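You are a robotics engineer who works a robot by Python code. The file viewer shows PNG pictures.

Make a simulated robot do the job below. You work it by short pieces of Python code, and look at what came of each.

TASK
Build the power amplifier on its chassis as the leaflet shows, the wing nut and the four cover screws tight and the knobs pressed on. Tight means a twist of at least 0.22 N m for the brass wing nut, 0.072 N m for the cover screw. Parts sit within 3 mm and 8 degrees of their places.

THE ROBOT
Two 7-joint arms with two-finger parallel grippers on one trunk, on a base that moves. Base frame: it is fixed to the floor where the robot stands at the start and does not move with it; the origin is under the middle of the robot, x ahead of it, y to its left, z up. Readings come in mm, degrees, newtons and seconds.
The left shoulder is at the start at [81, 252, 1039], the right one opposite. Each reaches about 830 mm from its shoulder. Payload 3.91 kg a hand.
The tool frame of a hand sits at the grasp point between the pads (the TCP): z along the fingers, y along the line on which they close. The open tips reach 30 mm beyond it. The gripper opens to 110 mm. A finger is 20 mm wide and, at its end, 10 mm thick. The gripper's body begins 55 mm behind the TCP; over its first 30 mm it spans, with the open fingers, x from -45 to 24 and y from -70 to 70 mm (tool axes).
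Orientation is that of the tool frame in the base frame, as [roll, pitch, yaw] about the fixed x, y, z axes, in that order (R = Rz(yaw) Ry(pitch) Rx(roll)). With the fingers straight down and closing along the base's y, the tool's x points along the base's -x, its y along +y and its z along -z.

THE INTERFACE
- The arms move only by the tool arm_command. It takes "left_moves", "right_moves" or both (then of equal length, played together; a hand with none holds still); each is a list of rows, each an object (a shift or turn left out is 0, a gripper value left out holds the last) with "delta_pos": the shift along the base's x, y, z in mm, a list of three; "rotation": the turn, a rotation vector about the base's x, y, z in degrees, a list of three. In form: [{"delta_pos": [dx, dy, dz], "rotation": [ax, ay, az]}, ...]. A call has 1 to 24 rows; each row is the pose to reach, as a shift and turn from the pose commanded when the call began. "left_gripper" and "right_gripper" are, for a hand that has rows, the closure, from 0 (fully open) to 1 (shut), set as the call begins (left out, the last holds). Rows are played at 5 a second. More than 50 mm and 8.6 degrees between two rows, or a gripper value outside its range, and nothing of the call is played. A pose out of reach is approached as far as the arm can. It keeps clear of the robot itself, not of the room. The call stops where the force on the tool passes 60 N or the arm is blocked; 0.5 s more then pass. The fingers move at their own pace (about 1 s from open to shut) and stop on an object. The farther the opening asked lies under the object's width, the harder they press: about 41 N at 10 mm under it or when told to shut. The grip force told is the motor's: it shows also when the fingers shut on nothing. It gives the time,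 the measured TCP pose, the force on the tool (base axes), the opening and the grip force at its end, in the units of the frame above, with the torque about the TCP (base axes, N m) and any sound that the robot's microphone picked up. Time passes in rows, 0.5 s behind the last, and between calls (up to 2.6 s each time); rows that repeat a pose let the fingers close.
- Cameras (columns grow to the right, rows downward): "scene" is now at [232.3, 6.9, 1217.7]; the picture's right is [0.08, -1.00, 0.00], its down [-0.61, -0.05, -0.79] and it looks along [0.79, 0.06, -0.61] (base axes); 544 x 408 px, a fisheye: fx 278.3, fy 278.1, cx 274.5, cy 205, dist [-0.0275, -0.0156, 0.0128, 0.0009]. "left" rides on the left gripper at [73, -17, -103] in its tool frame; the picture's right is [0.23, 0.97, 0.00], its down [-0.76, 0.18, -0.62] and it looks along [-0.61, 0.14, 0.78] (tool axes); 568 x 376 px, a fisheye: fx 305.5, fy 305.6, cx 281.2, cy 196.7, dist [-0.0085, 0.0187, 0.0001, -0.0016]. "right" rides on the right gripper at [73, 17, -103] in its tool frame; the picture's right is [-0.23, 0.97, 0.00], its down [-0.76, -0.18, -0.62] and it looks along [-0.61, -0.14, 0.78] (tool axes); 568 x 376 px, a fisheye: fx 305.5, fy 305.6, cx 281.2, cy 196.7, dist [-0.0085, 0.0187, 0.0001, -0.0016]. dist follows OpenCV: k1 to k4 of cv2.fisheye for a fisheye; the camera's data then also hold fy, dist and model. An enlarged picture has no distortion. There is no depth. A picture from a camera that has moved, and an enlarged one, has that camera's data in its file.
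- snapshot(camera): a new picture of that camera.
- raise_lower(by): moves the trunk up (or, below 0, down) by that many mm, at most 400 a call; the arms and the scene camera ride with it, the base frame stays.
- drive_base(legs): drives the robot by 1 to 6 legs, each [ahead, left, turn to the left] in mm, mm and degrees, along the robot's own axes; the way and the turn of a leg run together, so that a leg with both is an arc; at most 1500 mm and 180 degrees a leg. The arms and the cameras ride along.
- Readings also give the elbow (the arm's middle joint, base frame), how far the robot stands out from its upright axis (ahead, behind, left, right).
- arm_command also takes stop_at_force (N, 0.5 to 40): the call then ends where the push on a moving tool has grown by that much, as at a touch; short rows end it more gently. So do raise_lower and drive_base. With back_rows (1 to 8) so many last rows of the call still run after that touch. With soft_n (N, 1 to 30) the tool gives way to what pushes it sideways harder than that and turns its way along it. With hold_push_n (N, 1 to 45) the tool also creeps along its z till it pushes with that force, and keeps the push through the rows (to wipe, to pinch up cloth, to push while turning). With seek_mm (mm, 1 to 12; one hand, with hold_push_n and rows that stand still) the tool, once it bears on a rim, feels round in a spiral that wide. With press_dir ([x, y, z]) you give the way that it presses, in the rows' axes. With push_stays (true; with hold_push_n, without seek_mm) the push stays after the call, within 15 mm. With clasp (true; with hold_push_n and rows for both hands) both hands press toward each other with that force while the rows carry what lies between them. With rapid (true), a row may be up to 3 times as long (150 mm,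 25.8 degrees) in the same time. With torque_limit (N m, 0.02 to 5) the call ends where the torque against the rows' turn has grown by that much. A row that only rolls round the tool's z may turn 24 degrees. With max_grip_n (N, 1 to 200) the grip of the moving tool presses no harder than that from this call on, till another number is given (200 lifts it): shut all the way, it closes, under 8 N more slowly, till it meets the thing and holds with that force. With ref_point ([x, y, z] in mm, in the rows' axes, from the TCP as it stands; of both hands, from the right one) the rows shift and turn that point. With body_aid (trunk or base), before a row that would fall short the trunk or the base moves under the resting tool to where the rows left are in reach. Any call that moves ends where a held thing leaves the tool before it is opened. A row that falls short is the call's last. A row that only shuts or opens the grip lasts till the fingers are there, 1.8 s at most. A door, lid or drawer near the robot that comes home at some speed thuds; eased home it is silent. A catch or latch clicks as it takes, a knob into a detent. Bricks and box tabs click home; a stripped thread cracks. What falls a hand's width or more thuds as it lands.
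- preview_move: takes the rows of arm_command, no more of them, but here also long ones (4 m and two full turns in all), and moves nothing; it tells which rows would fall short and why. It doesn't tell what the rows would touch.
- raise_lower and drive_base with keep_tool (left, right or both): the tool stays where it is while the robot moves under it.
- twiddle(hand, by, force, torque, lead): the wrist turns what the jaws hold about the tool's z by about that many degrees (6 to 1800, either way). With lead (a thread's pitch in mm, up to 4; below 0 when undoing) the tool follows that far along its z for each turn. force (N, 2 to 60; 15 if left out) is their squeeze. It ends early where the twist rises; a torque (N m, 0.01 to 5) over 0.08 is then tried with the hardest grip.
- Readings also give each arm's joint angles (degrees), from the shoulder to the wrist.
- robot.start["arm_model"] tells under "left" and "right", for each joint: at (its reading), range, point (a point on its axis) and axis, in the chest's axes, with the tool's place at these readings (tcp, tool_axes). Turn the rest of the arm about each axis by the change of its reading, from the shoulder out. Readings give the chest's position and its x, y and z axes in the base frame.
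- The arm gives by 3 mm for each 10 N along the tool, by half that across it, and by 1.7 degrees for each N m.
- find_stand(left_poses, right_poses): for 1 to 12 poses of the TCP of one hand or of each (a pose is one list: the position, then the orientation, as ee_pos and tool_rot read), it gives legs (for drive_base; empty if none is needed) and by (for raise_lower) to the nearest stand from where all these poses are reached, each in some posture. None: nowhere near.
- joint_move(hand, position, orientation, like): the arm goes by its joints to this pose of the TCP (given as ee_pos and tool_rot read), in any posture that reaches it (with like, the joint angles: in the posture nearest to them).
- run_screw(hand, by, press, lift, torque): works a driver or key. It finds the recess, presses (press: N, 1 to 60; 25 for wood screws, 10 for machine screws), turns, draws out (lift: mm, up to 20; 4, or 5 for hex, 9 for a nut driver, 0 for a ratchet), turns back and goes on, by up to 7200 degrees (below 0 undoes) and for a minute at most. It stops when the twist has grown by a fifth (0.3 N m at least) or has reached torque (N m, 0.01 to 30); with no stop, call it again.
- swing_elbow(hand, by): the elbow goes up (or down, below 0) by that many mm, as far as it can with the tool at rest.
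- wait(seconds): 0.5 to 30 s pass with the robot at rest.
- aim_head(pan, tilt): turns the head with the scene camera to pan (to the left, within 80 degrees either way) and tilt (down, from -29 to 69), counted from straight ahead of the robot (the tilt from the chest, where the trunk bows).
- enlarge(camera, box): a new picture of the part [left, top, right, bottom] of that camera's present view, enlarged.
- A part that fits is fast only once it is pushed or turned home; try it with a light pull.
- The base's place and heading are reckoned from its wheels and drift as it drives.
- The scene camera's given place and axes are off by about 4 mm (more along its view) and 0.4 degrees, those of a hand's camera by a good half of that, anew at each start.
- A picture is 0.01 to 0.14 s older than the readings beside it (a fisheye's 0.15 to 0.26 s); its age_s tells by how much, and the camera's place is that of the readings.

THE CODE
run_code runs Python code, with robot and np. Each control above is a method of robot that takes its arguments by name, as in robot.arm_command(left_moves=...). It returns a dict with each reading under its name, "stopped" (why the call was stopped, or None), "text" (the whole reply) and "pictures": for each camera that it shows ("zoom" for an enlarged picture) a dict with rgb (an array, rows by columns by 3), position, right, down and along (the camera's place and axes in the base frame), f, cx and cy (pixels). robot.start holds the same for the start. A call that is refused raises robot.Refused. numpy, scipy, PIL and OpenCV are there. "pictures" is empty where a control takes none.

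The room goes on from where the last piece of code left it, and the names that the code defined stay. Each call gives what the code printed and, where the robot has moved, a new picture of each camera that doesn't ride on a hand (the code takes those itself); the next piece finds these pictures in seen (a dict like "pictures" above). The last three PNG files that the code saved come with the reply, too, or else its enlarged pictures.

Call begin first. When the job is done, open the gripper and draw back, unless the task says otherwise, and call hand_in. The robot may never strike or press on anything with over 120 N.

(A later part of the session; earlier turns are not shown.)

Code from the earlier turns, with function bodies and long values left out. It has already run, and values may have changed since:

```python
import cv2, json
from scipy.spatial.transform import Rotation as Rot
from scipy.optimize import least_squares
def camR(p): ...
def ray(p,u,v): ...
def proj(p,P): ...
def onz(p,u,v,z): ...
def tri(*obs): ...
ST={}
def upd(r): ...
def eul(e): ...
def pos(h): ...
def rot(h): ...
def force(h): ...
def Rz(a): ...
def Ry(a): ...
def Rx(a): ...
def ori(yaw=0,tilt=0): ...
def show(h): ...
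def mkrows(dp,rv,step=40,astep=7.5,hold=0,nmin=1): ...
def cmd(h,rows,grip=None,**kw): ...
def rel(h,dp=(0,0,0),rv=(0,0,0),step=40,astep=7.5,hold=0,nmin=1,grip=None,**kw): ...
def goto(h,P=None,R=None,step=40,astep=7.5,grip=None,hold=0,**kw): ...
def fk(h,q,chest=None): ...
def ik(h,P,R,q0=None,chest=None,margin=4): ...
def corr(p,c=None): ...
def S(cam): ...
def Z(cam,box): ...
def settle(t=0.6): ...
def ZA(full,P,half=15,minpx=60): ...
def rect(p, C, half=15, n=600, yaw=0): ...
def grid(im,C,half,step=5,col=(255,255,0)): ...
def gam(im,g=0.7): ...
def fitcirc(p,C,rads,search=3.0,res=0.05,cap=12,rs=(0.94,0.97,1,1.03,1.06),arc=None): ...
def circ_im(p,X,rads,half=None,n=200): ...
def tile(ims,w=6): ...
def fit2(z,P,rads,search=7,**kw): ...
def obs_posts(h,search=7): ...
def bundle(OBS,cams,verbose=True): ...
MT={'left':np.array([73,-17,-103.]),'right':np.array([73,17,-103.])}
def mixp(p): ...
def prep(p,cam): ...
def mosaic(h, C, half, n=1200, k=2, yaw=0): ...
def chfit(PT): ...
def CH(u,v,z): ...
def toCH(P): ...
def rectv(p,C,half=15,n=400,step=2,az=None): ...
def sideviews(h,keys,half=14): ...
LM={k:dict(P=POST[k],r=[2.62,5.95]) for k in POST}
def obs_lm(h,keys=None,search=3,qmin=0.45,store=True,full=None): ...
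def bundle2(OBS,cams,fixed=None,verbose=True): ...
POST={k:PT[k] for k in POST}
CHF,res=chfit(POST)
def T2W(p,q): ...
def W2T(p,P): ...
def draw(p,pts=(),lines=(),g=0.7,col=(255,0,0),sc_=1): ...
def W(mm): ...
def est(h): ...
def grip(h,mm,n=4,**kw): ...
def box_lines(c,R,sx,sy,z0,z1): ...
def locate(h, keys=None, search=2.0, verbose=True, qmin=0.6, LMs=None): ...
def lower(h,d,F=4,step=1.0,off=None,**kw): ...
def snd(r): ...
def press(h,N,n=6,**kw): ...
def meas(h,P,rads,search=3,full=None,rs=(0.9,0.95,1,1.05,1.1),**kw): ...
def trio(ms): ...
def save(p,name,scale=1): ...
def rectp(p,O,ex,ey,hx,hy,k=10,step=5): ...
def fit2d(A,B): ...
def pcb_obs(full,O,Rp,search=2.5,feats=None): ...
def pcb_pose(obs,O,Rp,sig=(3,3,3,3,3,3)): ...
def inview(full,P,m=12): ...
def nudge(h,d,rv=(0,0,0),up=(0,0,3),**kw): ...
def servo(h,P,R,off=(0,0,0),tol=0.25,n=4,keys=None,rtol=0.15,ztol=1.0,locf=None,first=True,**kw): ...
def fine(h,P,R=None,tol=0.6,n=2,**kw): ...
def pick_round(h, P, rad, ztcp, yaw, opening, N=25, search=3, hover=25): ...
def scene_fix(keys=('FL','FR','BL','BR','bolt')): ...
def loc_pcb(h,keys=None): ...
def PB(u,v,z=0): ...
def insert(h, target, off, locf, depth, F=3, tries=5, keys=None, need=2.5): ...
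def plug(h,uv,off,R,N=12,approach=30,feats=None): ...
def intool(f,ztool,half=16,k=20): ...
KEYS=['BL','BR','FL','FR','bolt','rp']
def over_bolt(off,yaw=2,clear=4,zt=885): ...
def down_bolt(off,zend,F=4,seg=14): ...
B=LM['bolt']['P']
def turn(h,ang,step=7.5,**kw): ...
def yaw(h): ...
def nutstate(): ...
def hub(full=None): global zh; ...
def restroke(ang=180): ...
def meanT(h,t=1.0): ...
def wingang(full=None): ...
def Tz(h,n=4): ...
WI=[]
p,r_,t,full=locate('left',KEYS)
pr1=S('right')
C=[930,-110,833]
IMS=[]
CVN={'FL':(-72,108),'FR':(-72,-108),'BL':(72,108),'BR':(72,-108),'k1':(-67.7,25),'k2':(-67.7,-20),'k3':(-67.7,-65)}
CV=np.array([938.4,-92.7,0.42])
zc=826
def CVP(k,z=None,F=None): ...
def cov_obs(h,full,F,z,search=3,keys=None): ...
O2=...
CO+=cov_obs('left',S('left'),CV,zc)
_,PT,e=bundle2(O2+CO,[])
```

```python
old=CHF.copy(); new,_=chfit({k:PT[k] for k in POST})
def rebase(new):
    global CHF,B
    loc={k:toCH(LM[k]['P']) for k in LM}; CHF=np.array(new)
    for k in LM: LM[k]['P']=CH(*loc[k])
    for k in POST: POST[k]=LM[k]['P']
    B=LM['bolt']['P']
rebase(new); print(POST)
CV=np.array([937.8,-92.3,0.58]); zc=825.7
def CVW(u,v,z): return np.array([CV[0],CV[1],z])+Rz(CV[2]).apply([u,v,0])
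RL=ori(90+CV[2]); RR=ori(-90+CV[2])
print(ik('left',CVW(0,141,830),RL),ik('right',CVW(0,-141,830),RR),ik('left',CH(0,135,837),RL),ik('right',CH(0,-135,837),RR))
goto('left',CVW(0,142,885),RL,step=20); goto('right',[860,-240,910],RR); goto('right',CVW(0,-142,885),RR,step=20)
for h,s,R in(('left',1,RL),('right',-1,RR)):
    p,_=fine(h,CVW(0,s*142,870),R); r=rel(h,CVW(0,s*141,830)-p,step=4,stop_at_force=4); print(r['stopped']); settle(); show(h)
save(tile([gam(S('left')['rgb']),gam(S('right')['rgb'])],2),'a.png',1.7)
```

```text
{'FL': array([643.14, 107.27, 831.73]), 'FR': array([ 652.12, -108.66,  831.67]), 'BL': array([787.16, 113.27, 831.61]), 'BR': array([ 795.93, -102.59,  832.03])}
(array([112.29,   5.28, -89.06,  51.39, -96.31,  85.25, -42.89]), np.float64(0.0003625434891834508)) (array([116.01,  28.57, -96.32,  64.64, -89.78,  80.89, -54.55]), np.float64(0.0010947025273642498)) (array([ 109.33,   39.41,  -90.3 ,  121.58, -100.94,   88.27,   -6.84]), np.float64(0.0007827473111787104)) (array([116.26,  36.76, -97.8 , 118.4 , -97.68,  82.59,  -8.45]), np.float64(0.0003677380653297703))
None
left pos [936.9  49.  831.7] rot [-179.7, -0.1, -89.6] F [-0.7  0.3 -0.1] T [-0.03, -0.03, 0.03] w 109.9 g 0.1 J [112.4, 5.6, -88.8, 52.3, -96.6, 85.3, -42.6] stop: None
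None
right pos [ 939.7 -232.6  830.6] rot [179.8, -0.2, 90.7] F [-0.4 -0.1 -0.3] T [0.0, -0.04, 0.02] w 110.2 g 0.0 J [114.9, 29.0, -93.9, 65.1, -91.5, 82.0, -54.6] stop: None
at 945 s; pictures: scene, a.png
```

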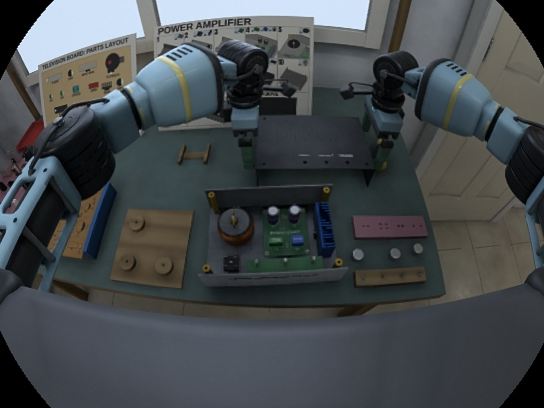

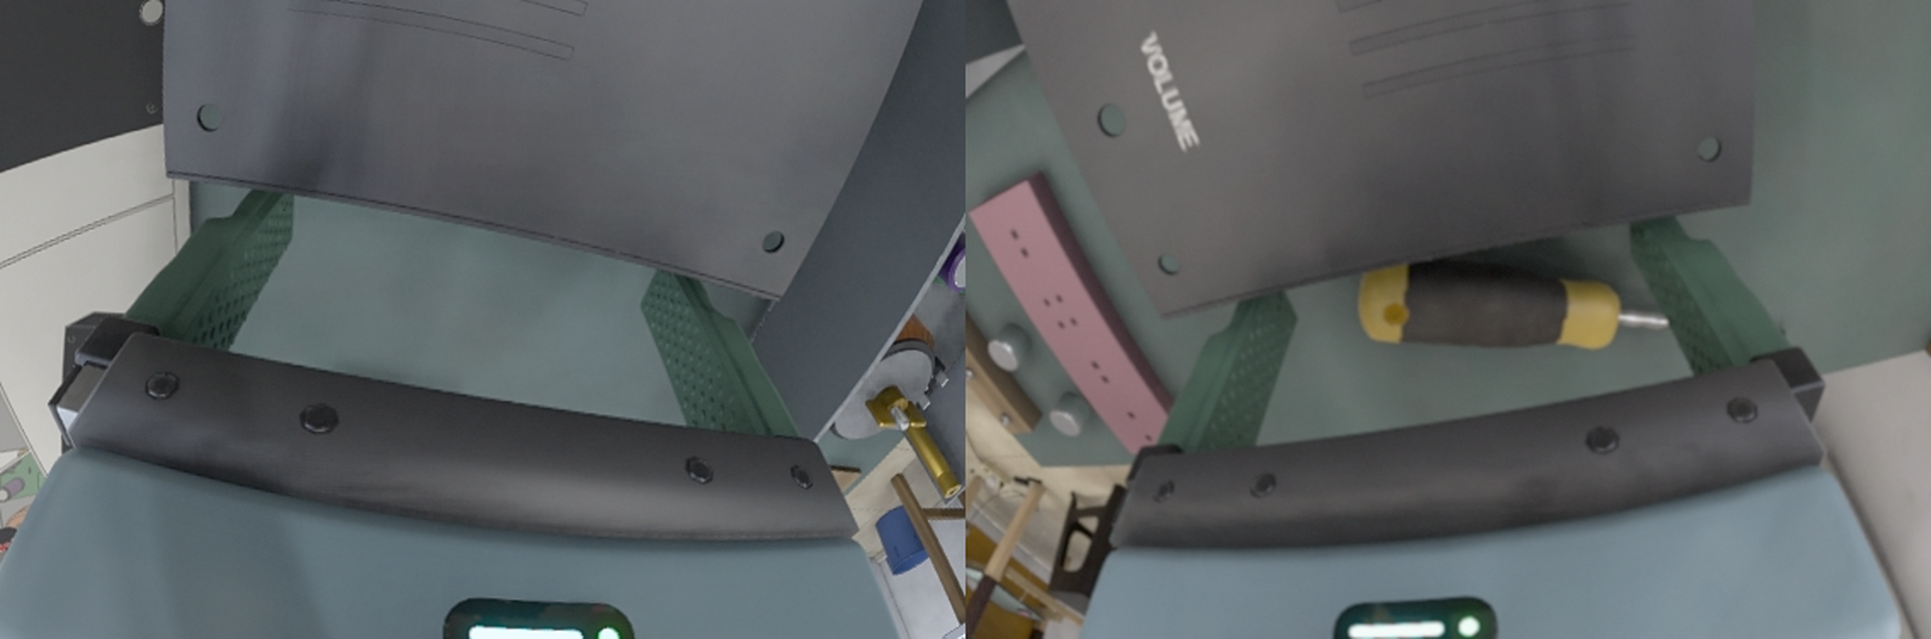

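```python
def both(dl,dr,n=4,hold=1,**kw):
    mk=lambda d:[{'delta_pos':(np.asarray(d,float)*min(i,n)/n).tolist()} for i in range(1,n+hold+1)]
    return upd(robot.arm_command(left_moves=mk(dl),right_moves=mk(dr),**kw))
def carry(d,rv=(0,0,0),step=10,hold=1,N=20,nmin=1,**kw):
    rows=mkrows(d,rv,step,2,hold,nmin); mid=(pos('left')-pos('right'))/2
    r=upd(robot.arm_command(left_moves=rows,right_moves=rows,clasp=True,hold_push_n=N,ref_point=mid.tolist(),**kw))
    print('carry',pos('left'),pos('right'),'FL',force('left'),'FR',force('right'),snd(r)); return r
pl,_=est('left'); pr,_=est('right')
r=both(CVW(0,135.7,830.5)-pl,CVW(0,-135.7,830.5)-pr,stop_at_force=4); print(snd(r),force('left'),force('right'))
r=carry([0,0,0],nmin=10); show('left'); show('right')
r=carry([0,0,8],step=1.5,hold=3); show('left'); show('right')
sc=S('scene'); z=ZA(sc,CVW(-30,0,800),170); save(gam(z['rgb']),'a.png',2)
```

```text
[] [-1.2 -0.1 -0.8] [ 0.2  0.2 -0.8]
carry [939.2  41.7 830.9] [ 938.9 -227.8  830.1] FL [ 0.7 18.9  0. ] FR [  0.1 -19.3   1.2] []
left pos [939.2  41.7 830.9] rot [-179.7, 0.9, -89.6] F [ 0.7 18.9  0. ] T [0.09, 0.01, -0.28] w 110.0 g 0.0 J [112.4, 3.4, -89.2, 49.3, -97.0, 85.8, -43.1] stop: None
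right pos [ 938.9 -227.8  830.1] rot [-180.0, 0.7, 90.5] F [  0.1 -19.3   1.2] T [-0.03, -0.13, 0.15] w 110.2 g 0.1 J [114.9, 27.9, -94.0, 64.5, -92.0, 82.6, -53.7] stop: None
carry [938.3  41.3 836.6] [ 939.2 -228.1  836.8] FL [-0.4 19.3 -2.6] FR [  1.  -20.9  -2.1] []
left pos [938.3  41.3 836.6] rot [-180.0, 1.2, -89.6] F [-0.4 19.3 -2.6] T [0.12, 0.06, -0.26] w 110.0 g 0.5 J [113.0, 3.5, -89.0, 49.7, -96.7, 86.5, -42.9] stop: None
right pos [ 939.2 -228.1  836.8] rot [-179.8, 0.8, 90.5] F [  1.  -20.9  -2.1] T [-0.12, -0.1, 0.21] w 110.2 g 0.1 J [115.5, 28.0, -93.9, 64.7, -91.7, 83.4, -53.6] stop: None
at 950 s; pictures: scene, a.png
```

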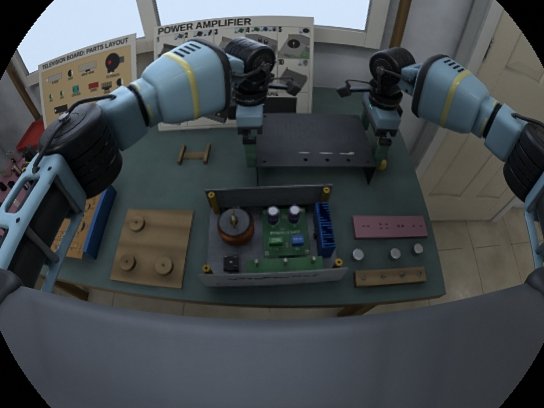

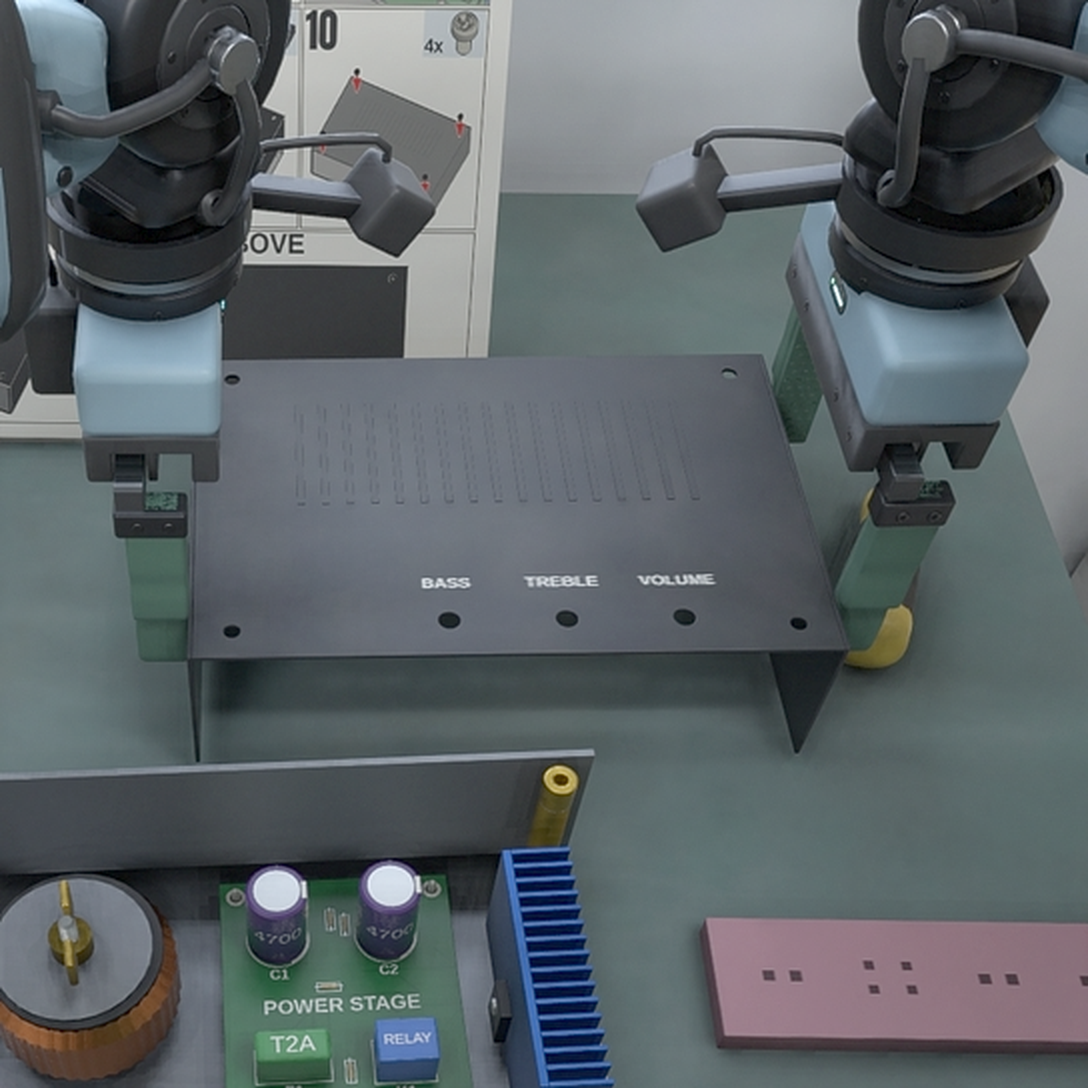

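```python
def cov_pose(O,Rc,search=3,usescene=True):
    obs=[]; cams=['left','right']+(['scene'] if usescene else [])
    for ci,h in enumerate(cams):
        full=S(h)
        for k in CVN:
            P=O+Rc.apply([*CVN[k],0])
            if not inview(full,P): continue
            if h=='left' and k not in('FL','BL'): continue
            if h=='right' and k not in('FR','BR','k3'): continue
            if h=='scene' and k[0]=='B': continue
            m=meas(h,P,4.35 if k[0]=='k' else 3.28,search,full=full,rs=(.98,1,1.02))
            if m['q']>0.5: obs.append((k,ci,ray(m['p'],*m['uv'])))
    def un(x): return O+x[:3],Rot.from_rotvec(x[3:6],degrees=True)*Rc
    def rs(x):
        o_,R_=un(x); out=[]
        for k,ci,(c,d) in obs:
            w=o_+R_.apply([*CVN[k],0])-c-x[6+3*ci:9+3*ci]; out.append(w-d*(w@d))
        return np.array(out)
    s=least_squares(lambda x:np.r_[rs(x).ravel()/0.15,x[:6]/np.array([4,4,4,1,1,1]),x[6:]/0.4],np.zeros(15),loss='soft_l1')
    o_,R_=un(s.x); print('  cover',o_,R_.as_euler('xyz',degrees=True),len(obs),'max %.2f'%np.linalg.norm(rs(s.x),axis=1).max(),'rel',o_-(pos('left')+pos('right'))/2)
    return o_,R_
IMS=[]
CO_,CR_=cov_pose(CVW(0,0,832),Rz(CV[2]))
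r=carry([-10,0,95],step=8); 
relc=np.array([-1,0.5,-4.7])
CO_,CR_=cov_pose((pos('left')+pos('right'))/2+relc,CR_)
save(tile(IMS,10),'a.png')
```

```text
cover [938.51 -93.02 832.  ] [0.04 0.14 0.51] 10 max 0.15 rel [-0.24  0.38 -4.7 ]
carry [926.8  41.9 931.8] [ 929.  -229.2  931.7] FL [-0.2 21.8 -0.5] FR [  0.6 -20.   -1.5] []
  cover [928.09 -92.84 927.11] [0.14 0.2  0.58] 8 max 0.25 rel [ 0.19  0.81 -4.64]
at 953 s; pictures: scene, a.png
```

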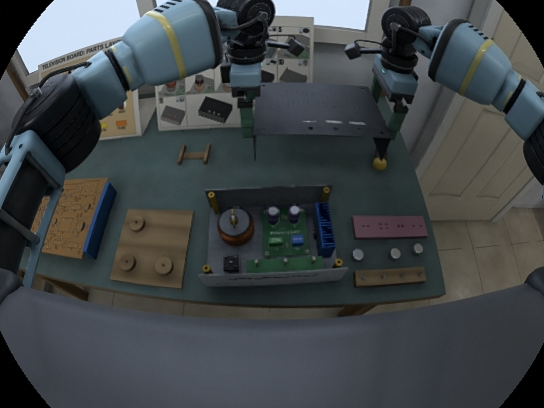

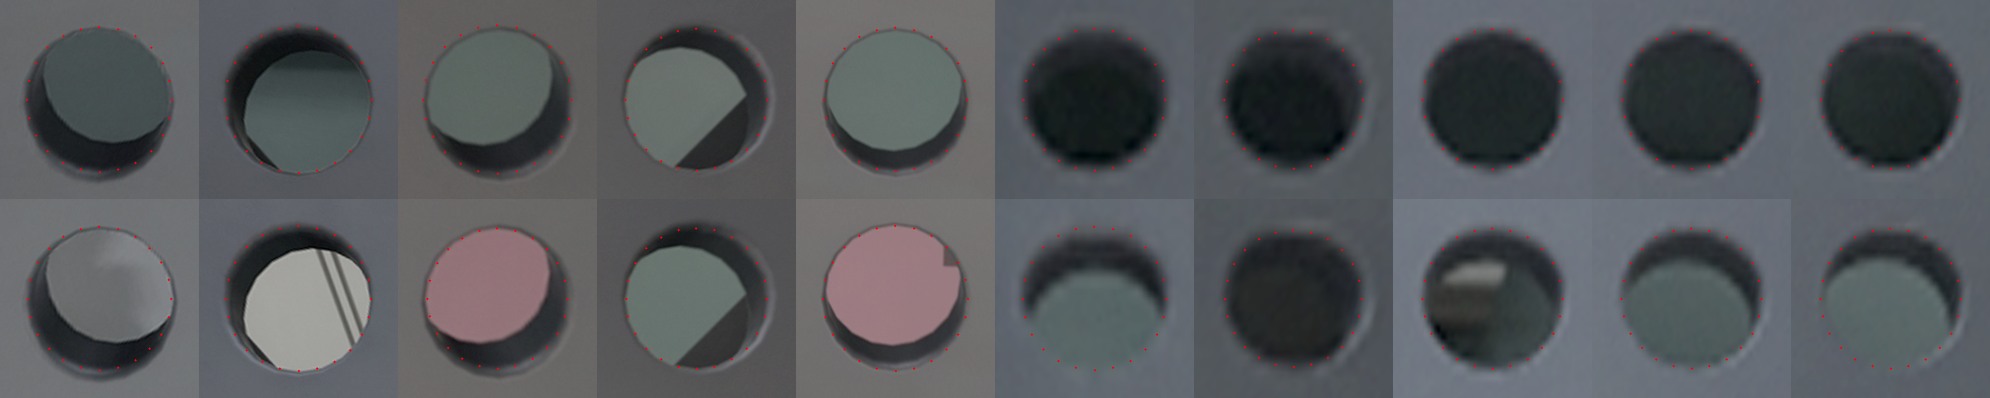

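```python
def cov_err(z):
    global CO_,CR_
    IMS.clear(); settle(0.5)
    CO_,CR_=cov_pose((pos('left')+pos('right'))/2+relc,CR_)
    e=np.array([CHF[0],CHF[1],z])-CO_; rv=(Rz(CHF[2])*CR_.inv()).as_rotvec(degrees=True); print('  err',e,rv); return e,rv
relc=np.array([0,0.6,-4.7])
d=np.array([CHF[0],CHF[1],927])-CO_; rv=np.array([0,0,CHF[2]-0.58])
rows=mkrows(d,rv,12,2,1); print(robot.preview_move(left_moves=rows,right_moves=rows)['text'])
r=carry(d,rv,step=12); CR_=Rz(CHF[2])
e,rv=cov_err(904)
r=carry(e,rv*[0,0,1],step=4)
e,rv=cov_err(904)
sc=S('scene'); save(gam(ZA(sc,CH(-40,0,850),150)['rgb']),'a.png',2)
```

```text
every row is in reach
carry [713.7 136.5 932.4] [ 725.1 -132.5  931. ] FL [-0.9 20.2 -2.1] FR [  1.4 -20.   -1.2] []
  cover [719.84   2.62 927.5 ] [0.09 0.33 2.35] 10 max 0.15 rel [-0.21 -0.28 -4.15]
  err [ -0.25  -0.3  -23.5 ] [-0.08 -0.34  0.02]
carry [714.2 137.  909.3] [ 724.1 -132.1  908. ] FL [-0.8 19.8 -2.3] FR [  0.5 -20.2  -2.6] []
  cover [719.23   2.03 903.91] [0.27 0.21 2.3 ] 9 max 0.13 rel [ 0.13 -0.52 -4.69]
  err [0.36 0.29 0.09] [-0.26 -0.22  0.07]
at 960 s; pictures: scene, a.png
```

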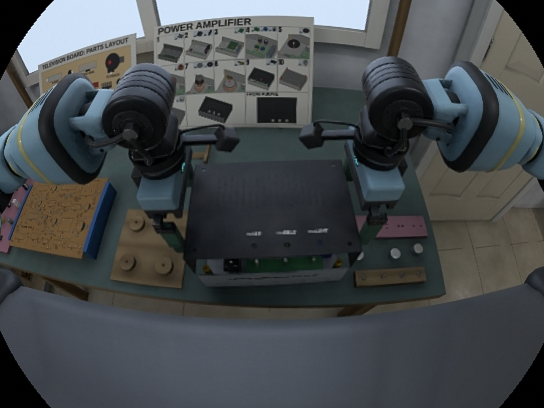

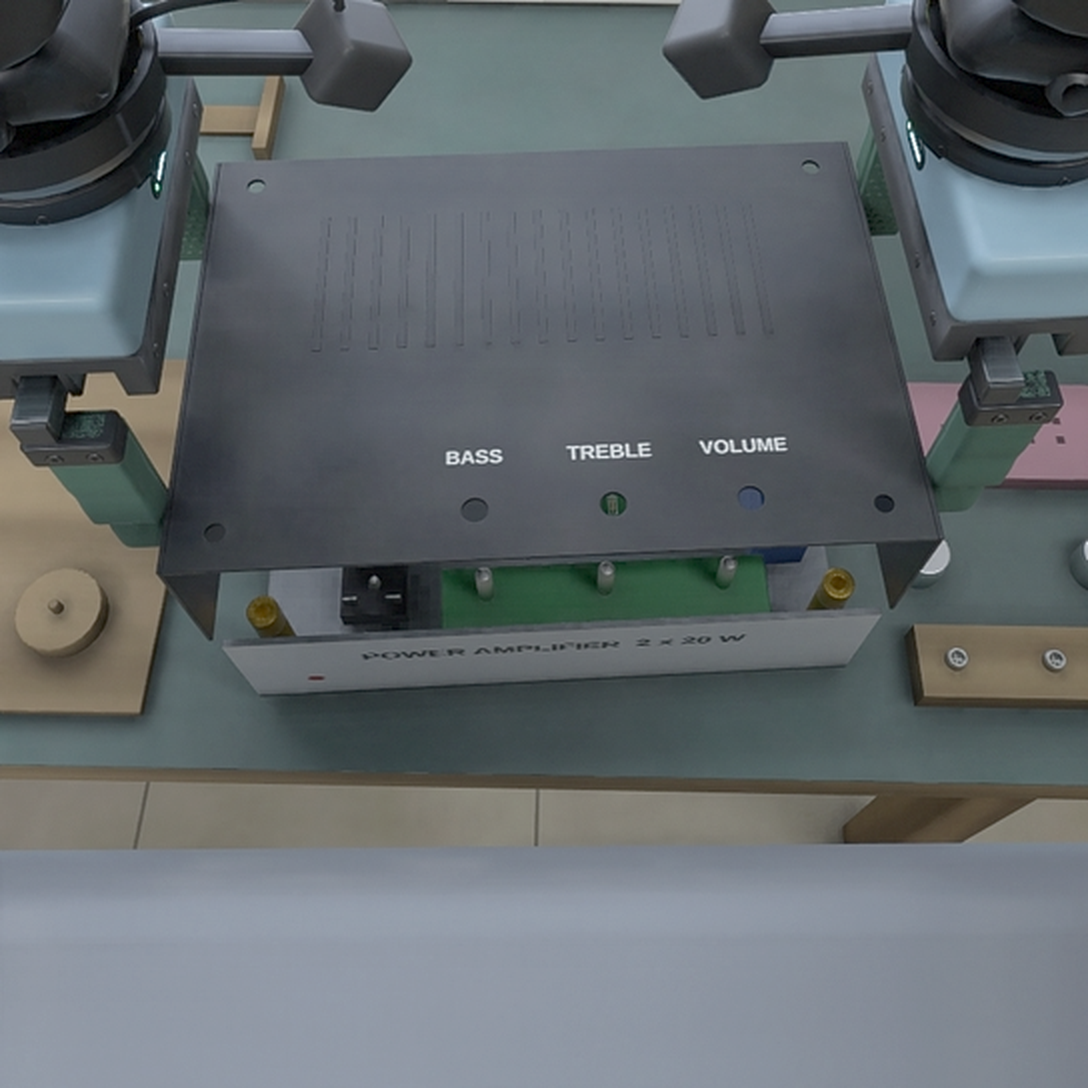

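```python
for zt in(890,872,854):
    d=np.r_[e[:2]*.8,zt-CO_[2]]
    r=carry(d,step=1.5,stop_at_force=6)
    e,rv=cov_err(zt)
    if r['stopped']: break
sc=S('scene'); save(gam(ZA(sc,CH(-60,0,840),130)['rgb']),'a.png',2)
```

```text
carry [714.  137.8 894. ] [ 724.2 -133.2  894.4] FL [-0.1 18.5 -3. ] FR [  1.4 -19.1  -1.8] []
  cover [719.39   2.45 889.78] [0.03 0.24 2.32] 9 max 0.12 rel [-0.01 -0.25 -4.47]
  err [ 0.2  -0.13  0.22] [-0.02 -0.24  0.05]
carry [714.4 137.2 876.9] [ 724.3 -132.8  875.7] FL [-1.2 20.6 -1.7] FR [  0.2 -19.8  -2.4] []
  cover [719.63   2.3  871.82] [0.2  0.32 2.35] 9 max 0.14 rel [-0.02  0.   -4.38]
  err [-0.04  0.02  0.18] [-0.18 -0.32  0.02]
carry [714.8 136.  858.7] [ 725.1 -132.6  858.2] FL [-1.  19.9 -2.3] FR [  1.  -20.4  -1.8] []
  cover [719.82   1.7  853.91] [0.08 0.32 2.3 ] 9 max 0.17 rel [-0.43 -0.1  -4.49]
  err [-0.23  0.62  0.09] [-0.06 -0.33  0.07]
at 970 s; pictures: scene, a.png
```

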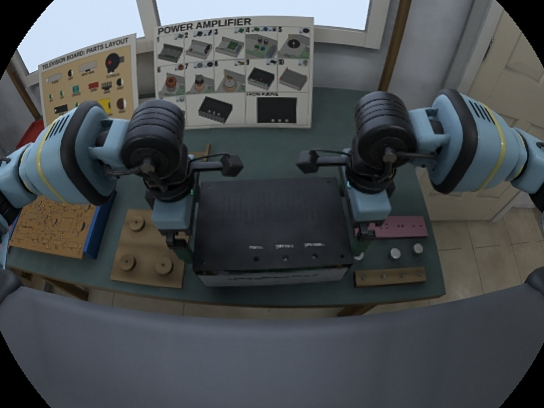

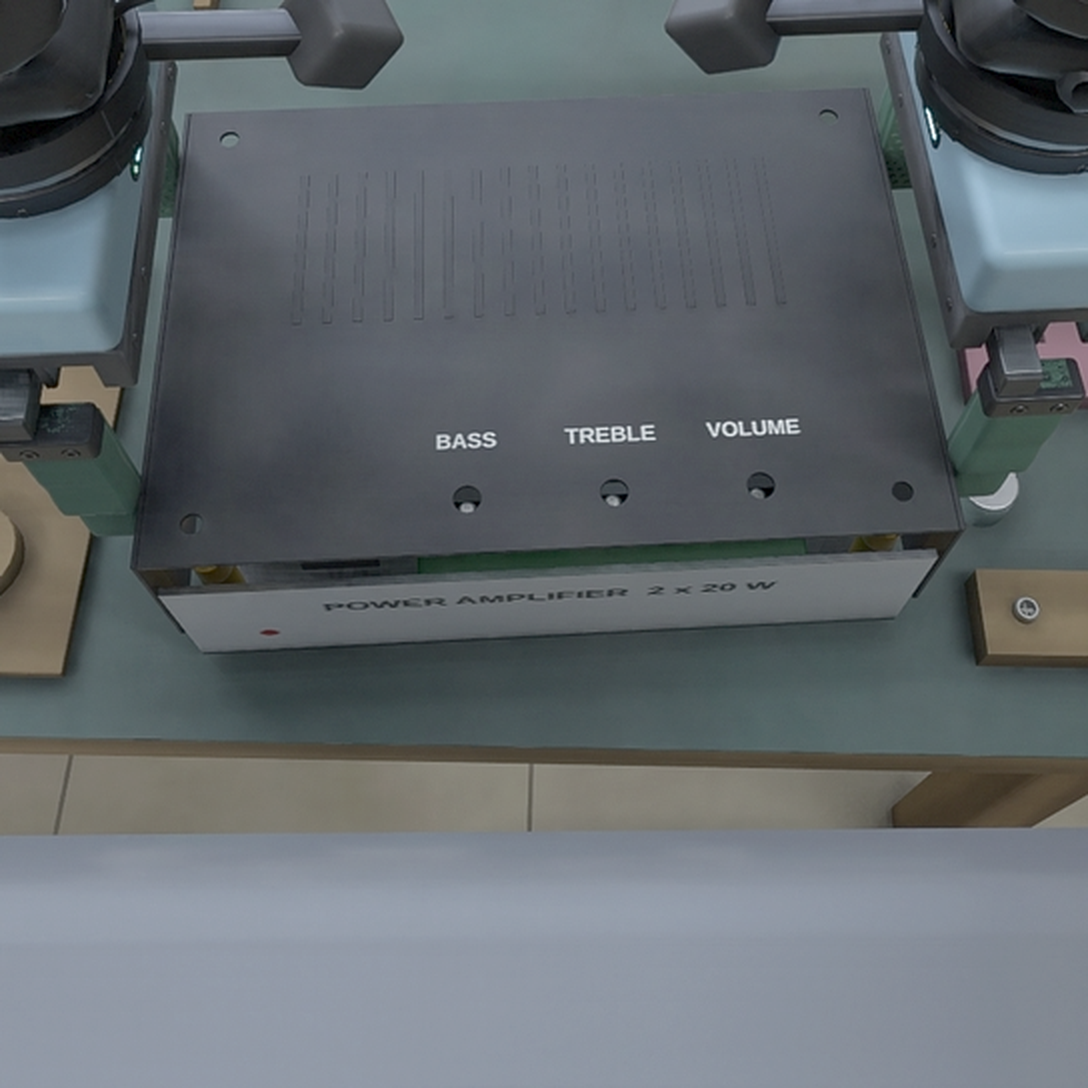

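```python
for zt in(844,836.5):
    d=np.r_[e[:2]*.8,zt-CO_[2]]
    r=carry(d,step=1.0,stop_at_force=6)
    e,rv=cov_err(zt)
    if r['stopped']: break
def holes_view(z,half=6,n=300):
    ims=[]
    for h,ks in(('left',('FL','BL')),('right',('FR','BR'))):
        f=S(h)
        for k in ks:
            P=np.r_[POST[k][:2],z]; im=gam(rect(ZA(f,P,9),P,half,n),.6).copy(); cv2.putText(im,k,(4,16),0,.6,(255,255,0),1); ims.append(im)
    return ims
save(tile(holes_view(CO_[2]),4),'b.png')
sc=S('scene'); save(gam(ZA(sc,CH(-60,0,840),130)['rgb']),'a.png',2)
```

```text
carry [715.4 137.3 848.4] [ 725.8 -133.2  847.6] FL [-1.5 20.3 -2. ] FR [  1.  -21.   -1.9] []
  cover [719.47   2.46 844.43] [0.02 0.39 2.33] 9 max 0.32 rel [-0.83 -0.09 -4.12]
  err [ 0.11 -0.13 -0.43] [-0.   -0.39  0.04]
carry [715.1 137.7 841.2] [ 724.8 -132.1  841.6] FL [-1.  20.7 -2.8] FR [  1.1 -20.3  -2.3] []
  cover [719.87   2.55 835.84] [-0.14  0.39  2.28] 6 max 0.29 rel [-0.23  0.3  -4.71]
  err [-0.28 -0.23  0.66] [ 0.16 -0.38  0.09]
at 976 s; pictures: scene, b.png, a.png
```

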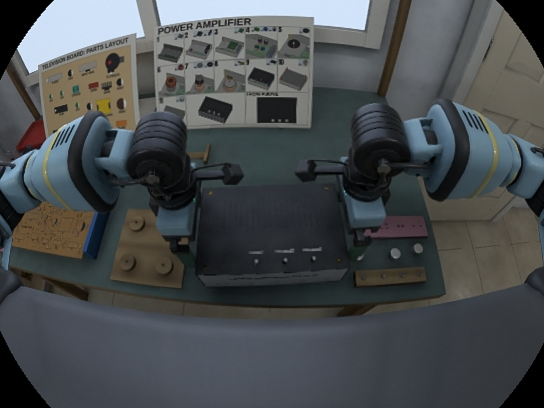

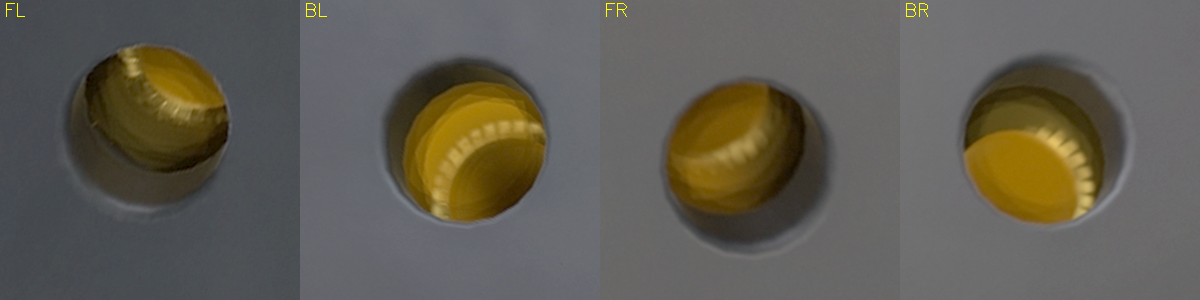

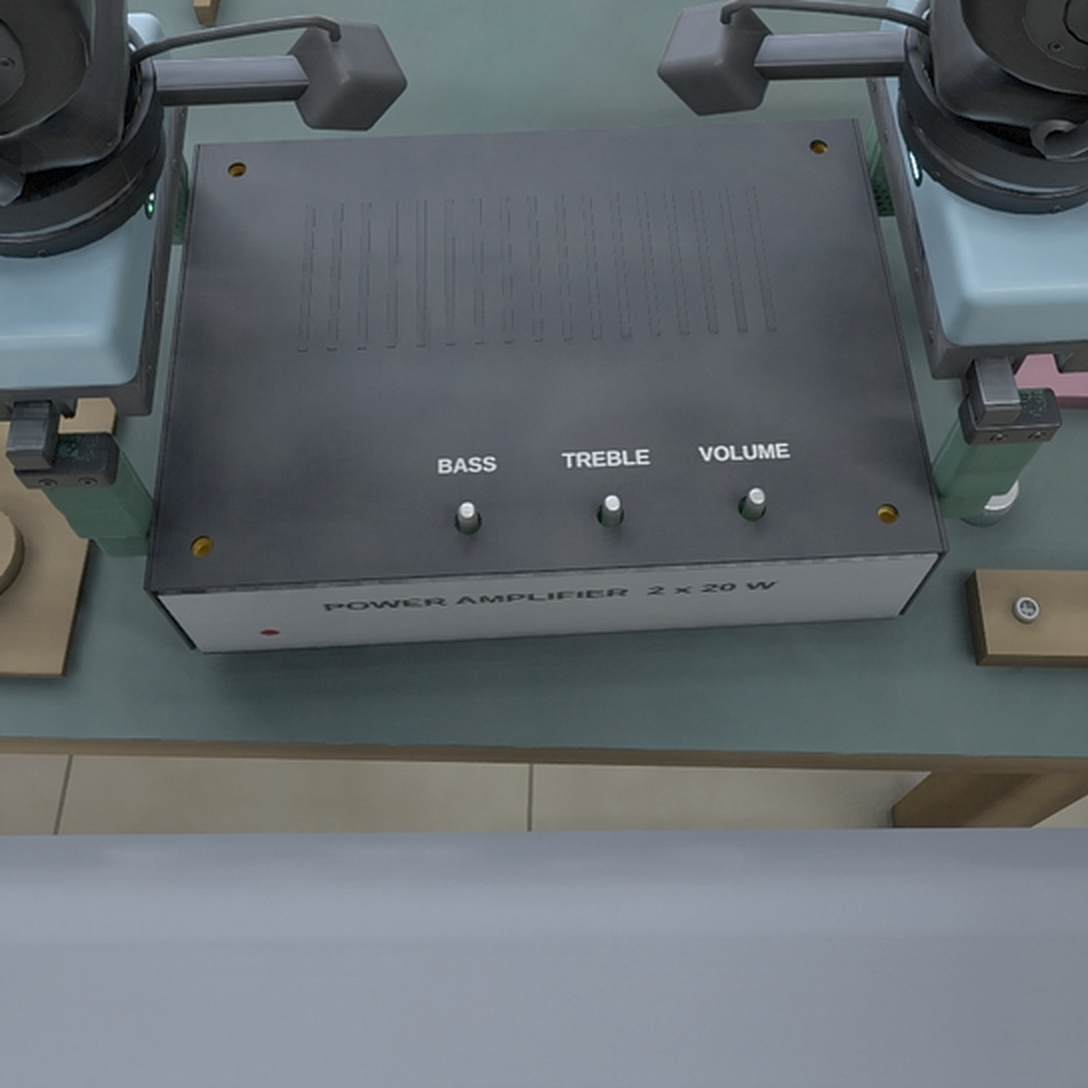

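```python
r=carry([-0.15,-0.1,-3.5],step=0.7,hold=3); e,rv=cov_err(833.7)
ims=holes_view(CO_[2])
d=Rz(CHF[2]).apply([0,12,0]); r=both(d,-d,n=8); print(snd(r),force('left'),force('right'))
r=both([0,0,70],[0,0,70],n=6); show('left'); show('right')
goto('left',[740,290,930],ori(0)); 
def topview(h,k,z=833.7,tilt=25,yw=0,H=200):
    R=ori(yw,tilt); c=np.r_[POST[k][:2],z+H]; goto(h,c-R.apply(MT[h]),R); settle(); f=S(h); P=np.r_[POST[k][:2],z]; zz=ZA(f,P,9)
    mo=meas(h,P,3.28,2,full=f,rs=(.98,1,1.02)); im=gam(rect(zz,mo['X'],6,300),.6).copy(); cv2.putText(im,k,(4,16),0,.6,(255,255,0),1)
    mi=meas(h,mo['X']-[0,0,2.5],2.55,0.9,full=f,rs=(.97,1,1.03)); print(k,'hole',mo['X'],round(mo['q'],2),'post',mi['X'],round(mi['q'],2),'diff',(mi['X']-mo['X'])[:2]); return im
goto('right',[720,-130,930],ori(0))
for k in('FR','BR','BL','FL'): ims.append(topview('right',k))
save(tile(ims,4),'a.png')
```

```text
carry [714.2 138.2 839.2] [ 723.9 -131.9  838.5] FL [-1.2 19.2 -0.7] FR [  1.4 -18.6   0.1] []
  cover [719.01   2.78 834.37] [0.18 0.15 2.32] 6 max 0.10 rel [ 0.01 -0.37 -4.48]
  err [ 0.57 -0.45 -0.67] [-0.17 -0.15  0.05]
[] [-0.6  0.1 -1.2] [ 0.6 -0.2 -0.2]
left pos [713.4 143.9 910.1] rot [-180.0, 0.1, -87.8] F [-0.2 -0.4 -0.5] T [0.03, 0.02, 0.0] w 109.9 g 0.1 J [113.9, 40.3, -81.8, 123.7, -91.9, 96.2, -4.5] stop: None
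right pos [ 726.5 -138.2  908.3] rot [-179.9, 0.1, 92.3] F [ 0.3 -0.2  0.9] T [0.02, -0.03, -0.02] w 110.2 g 0.0 J [118.8, 38.4, -87.5, 120.2, -90.0, 92.0, -10.7] stop: None
FR hole [ 652.32 -108.96  833.7 ] 0.86 post [ 651.96 -109.08  831.2 ] 0.64 diff [-0.36 -0.12]
BR hole [ 795.57 -102.99  833.7 ] 0.93 post [ 795.67 -102.99  831.2 ] 0.63 diff [0.1 0. ]
BL hole [787.14 112.15 833.7 ] 0.92 post [786.68 111.87 831.2 ] 0.89 diff [-0.46 -0.28]
FL hole [643.06 107.37 833.7 ] 0.82 post [642.78 107.33 831.2 ] 0.76 diff [-0.28 -0.04]
at 995 s; pictures: scene, a.png
```

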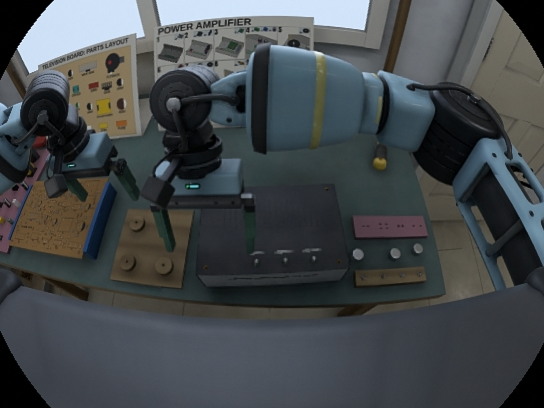

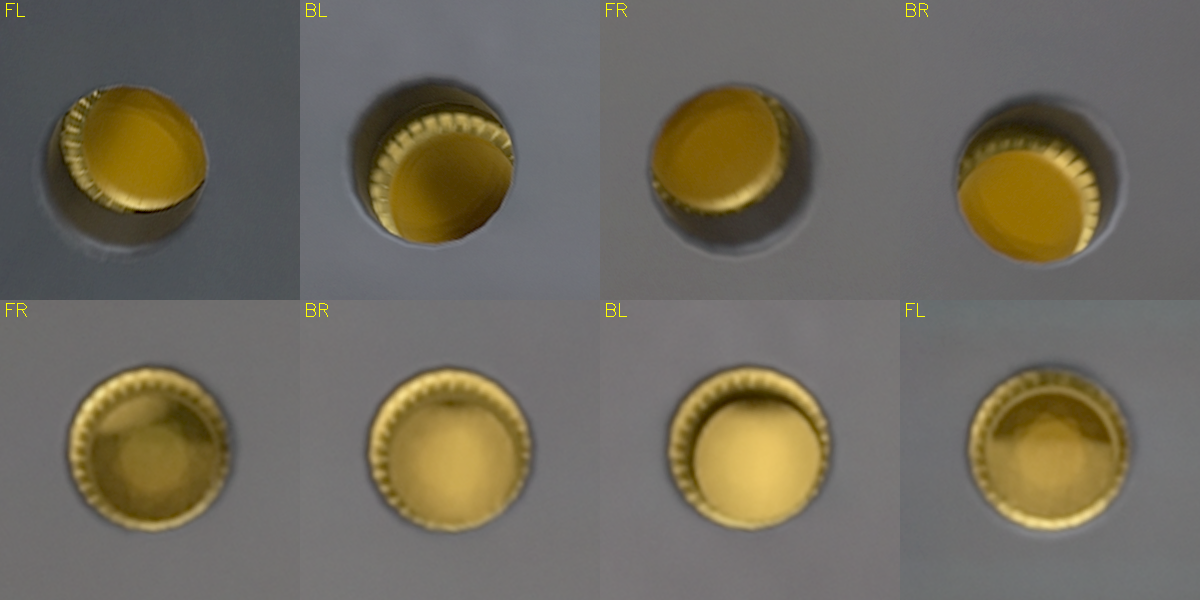

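```python
IMS=[]
SCR=[np.array(p) for p in([638.7,-166.2,779],[637.5,-206.2,779],[636.4,-246.2,779],[635.3,-286.2,779])]
KN=[np.array(p) for p in([685.8,-162,776],[683,-241.8,776],[690,-298.3,776])]
goto('right',[700,-150,930],ori(0)); goto('right',[690,-235,870],ori(0,15)); settle(); f1=S('right'); show('right')
msr=[[meas('right',P,3.7,3,full=f1)] for P in SCR]; mk=[[meas('right',P,10.2,3,full=f1)] for P in KN]
goto('right',[660,-230,850],ori(-90,-10)); settle(); f2=S('right'); show('right')
for i,P in enumerate(SCR):
    if inview(f2,P): msr[i].append(meas('right',P,3.7,4,full=f2))
for i,P in enumerate(KN):
    if inview(f2,P): mk[i].append(meas('right',P,10.2,4,full=f2))
goto('right',[680,-225,850],ori(-180,-20)); settle(); f3=S('right'); show('right')
for i,P in enumerate(SCR):
    if inview(f3,P): msr[i].append(meas('right',P,3.7,4,full=f3))
for i,P in enumerate(KN):
    if inview(f3,P): mk[i].append(meas('right',P,10.2,4,full=f3))
for ms_ in msr+mk: print([(m['X'],m['r'],round(m['q'],2)) for m in ms_],trio([m for m in ms_ if m['q']>.5]))
X=trio([m for m in msr[1] if m['q']>.5])[0]; X2=trio([m for m in mk[1] if m['q']>.5])[0]
save(tile([rectv(ZA(f3,X,12),X,10,600,1),rectv(ZA(f3,X2,22),X2-[0,0,6],20,600,2)],2),'a.png'); save(tile(IMS,7),'b.png')
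```

```text
right pos [ 691.7 -231.6  870.5] rot [-180.0, -15.1, -179.8] F [-0.3 -1.  -0.8] T [0.03, -0.03, -0.05] w 110.2 g 0.1 J [118.9, 53.1, -95.0, 120.3, -80.0, 91.2, -113.4] stop: None
right pos [ 660.8 -230.   851.8] rot [-179.8, 9.9, 89.9] F [-0.4  1.   0.5] T [-0.01, 0.02, -0.01] w 110.2 g 0.1 J [119.8, 51.8, -100.2, 135.6, -98.7, 92.7, -5.8] stop: None
right pos [ 679.  -224.7  850.4] rot [-179.9, 20.0, -0.2] F [-0.1  0.   0.7] T [0.0, -0.01, -0.01] w 110.2 g 0.1 J [116.5, 51.5, -96.3, 118.8, -78.3, 90.7, 66.9] stop: None
[(array([ 638.76, -166.  ,  779.  ]), array([3.64]), np.float64(1.0)), (array([ 639.04, -166.5 ,  779.  ]), array([3.63]), np.float64(1.0)), (array([ 637.66, -165.82,  779.  ]), array([3.26]), np.float64(0.51))] (array([ 638.98, -166.33,  780.09]), array([0.21, 0.31, 0.16]))
[(array([ 637.62, -206.2 ,  779.  ]), array([3.64]), np.float64(1.0)), (array([ 637.88, -206.74,  779.  ]), array([3.66]), np.float64(1.0)), (array([ 636.4 , -206.36,  779.  ]), array([3.61]), np.float64(0.76))] (array([ 637.81, -206.4 ,  780.07]), array([0.22, 0.34, 0.31]))
[(array([ 636.54, -246.38,  779.  ]), array([3.63]), np.float64(1.0)), (array([ 636.7 , -246.92,  779.  ]), array([3.64]), np.float64(0.94)), (array([ 635.36, -246.54,  779.  ]), array([3.61]), np.float64(0.88))] (array([ 636.71, -246.34,  780.04]), array([0.17, 0.26, 0.23]))
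[(array([ 635.38, -286.54,  779.  ]), array([3.66]), np.float64(0.99)), (array([ 635.6 , -287.06,  779.  ]), array([3.63]), np.float64(0.87)), (array([ 634.32, -286.7 ,  779.  ]), array([3.61]), np.float64(0.85))] (array([ 635.59, -286.27,  779.99]), array([0.18, 0.27, 0.16]))
[(array([ 686.34, -162.2 ,  776.  ]), array([10.15]), np.float64(0.84)), (array([ 685.02, -162.08,  776.  ]), array([9.69]), np.float64(0.74))] (array([ 686.02, -162.67,  777.37]), array([0.14, 0.14]))
[(array([ 683.58, -241.5 ,  776.  ]), array([10.25]), np.float64(0.97)), (array([ 683.92, -241.9 ,  776.  ]), array([10.3]), np.float64(0.9)), (array([ 682.74, -241.6 ,  776.  ]), array([10.15]), np.float64(0.97))] (array([ 683.6 , -241.45,  776.9 ]), array([0.19, 0.32, 0.22]))
[(array([ 690.74, -297.66,  776.  ]), array([10.25]), np.float64(0.97)), (array([ 691.02, -298.26,  776.  ]), array([10.25]), np.float64(0.83)), (array([ 689.76, -297.84,  776.  ]), array([9.94]), np.float64(0.96))] (array([ 690.68, -297.29,  777.12]), array([0.18, 0.27, 0.16]))
at 1006 s; pictures: scene, a.png, b.png
```

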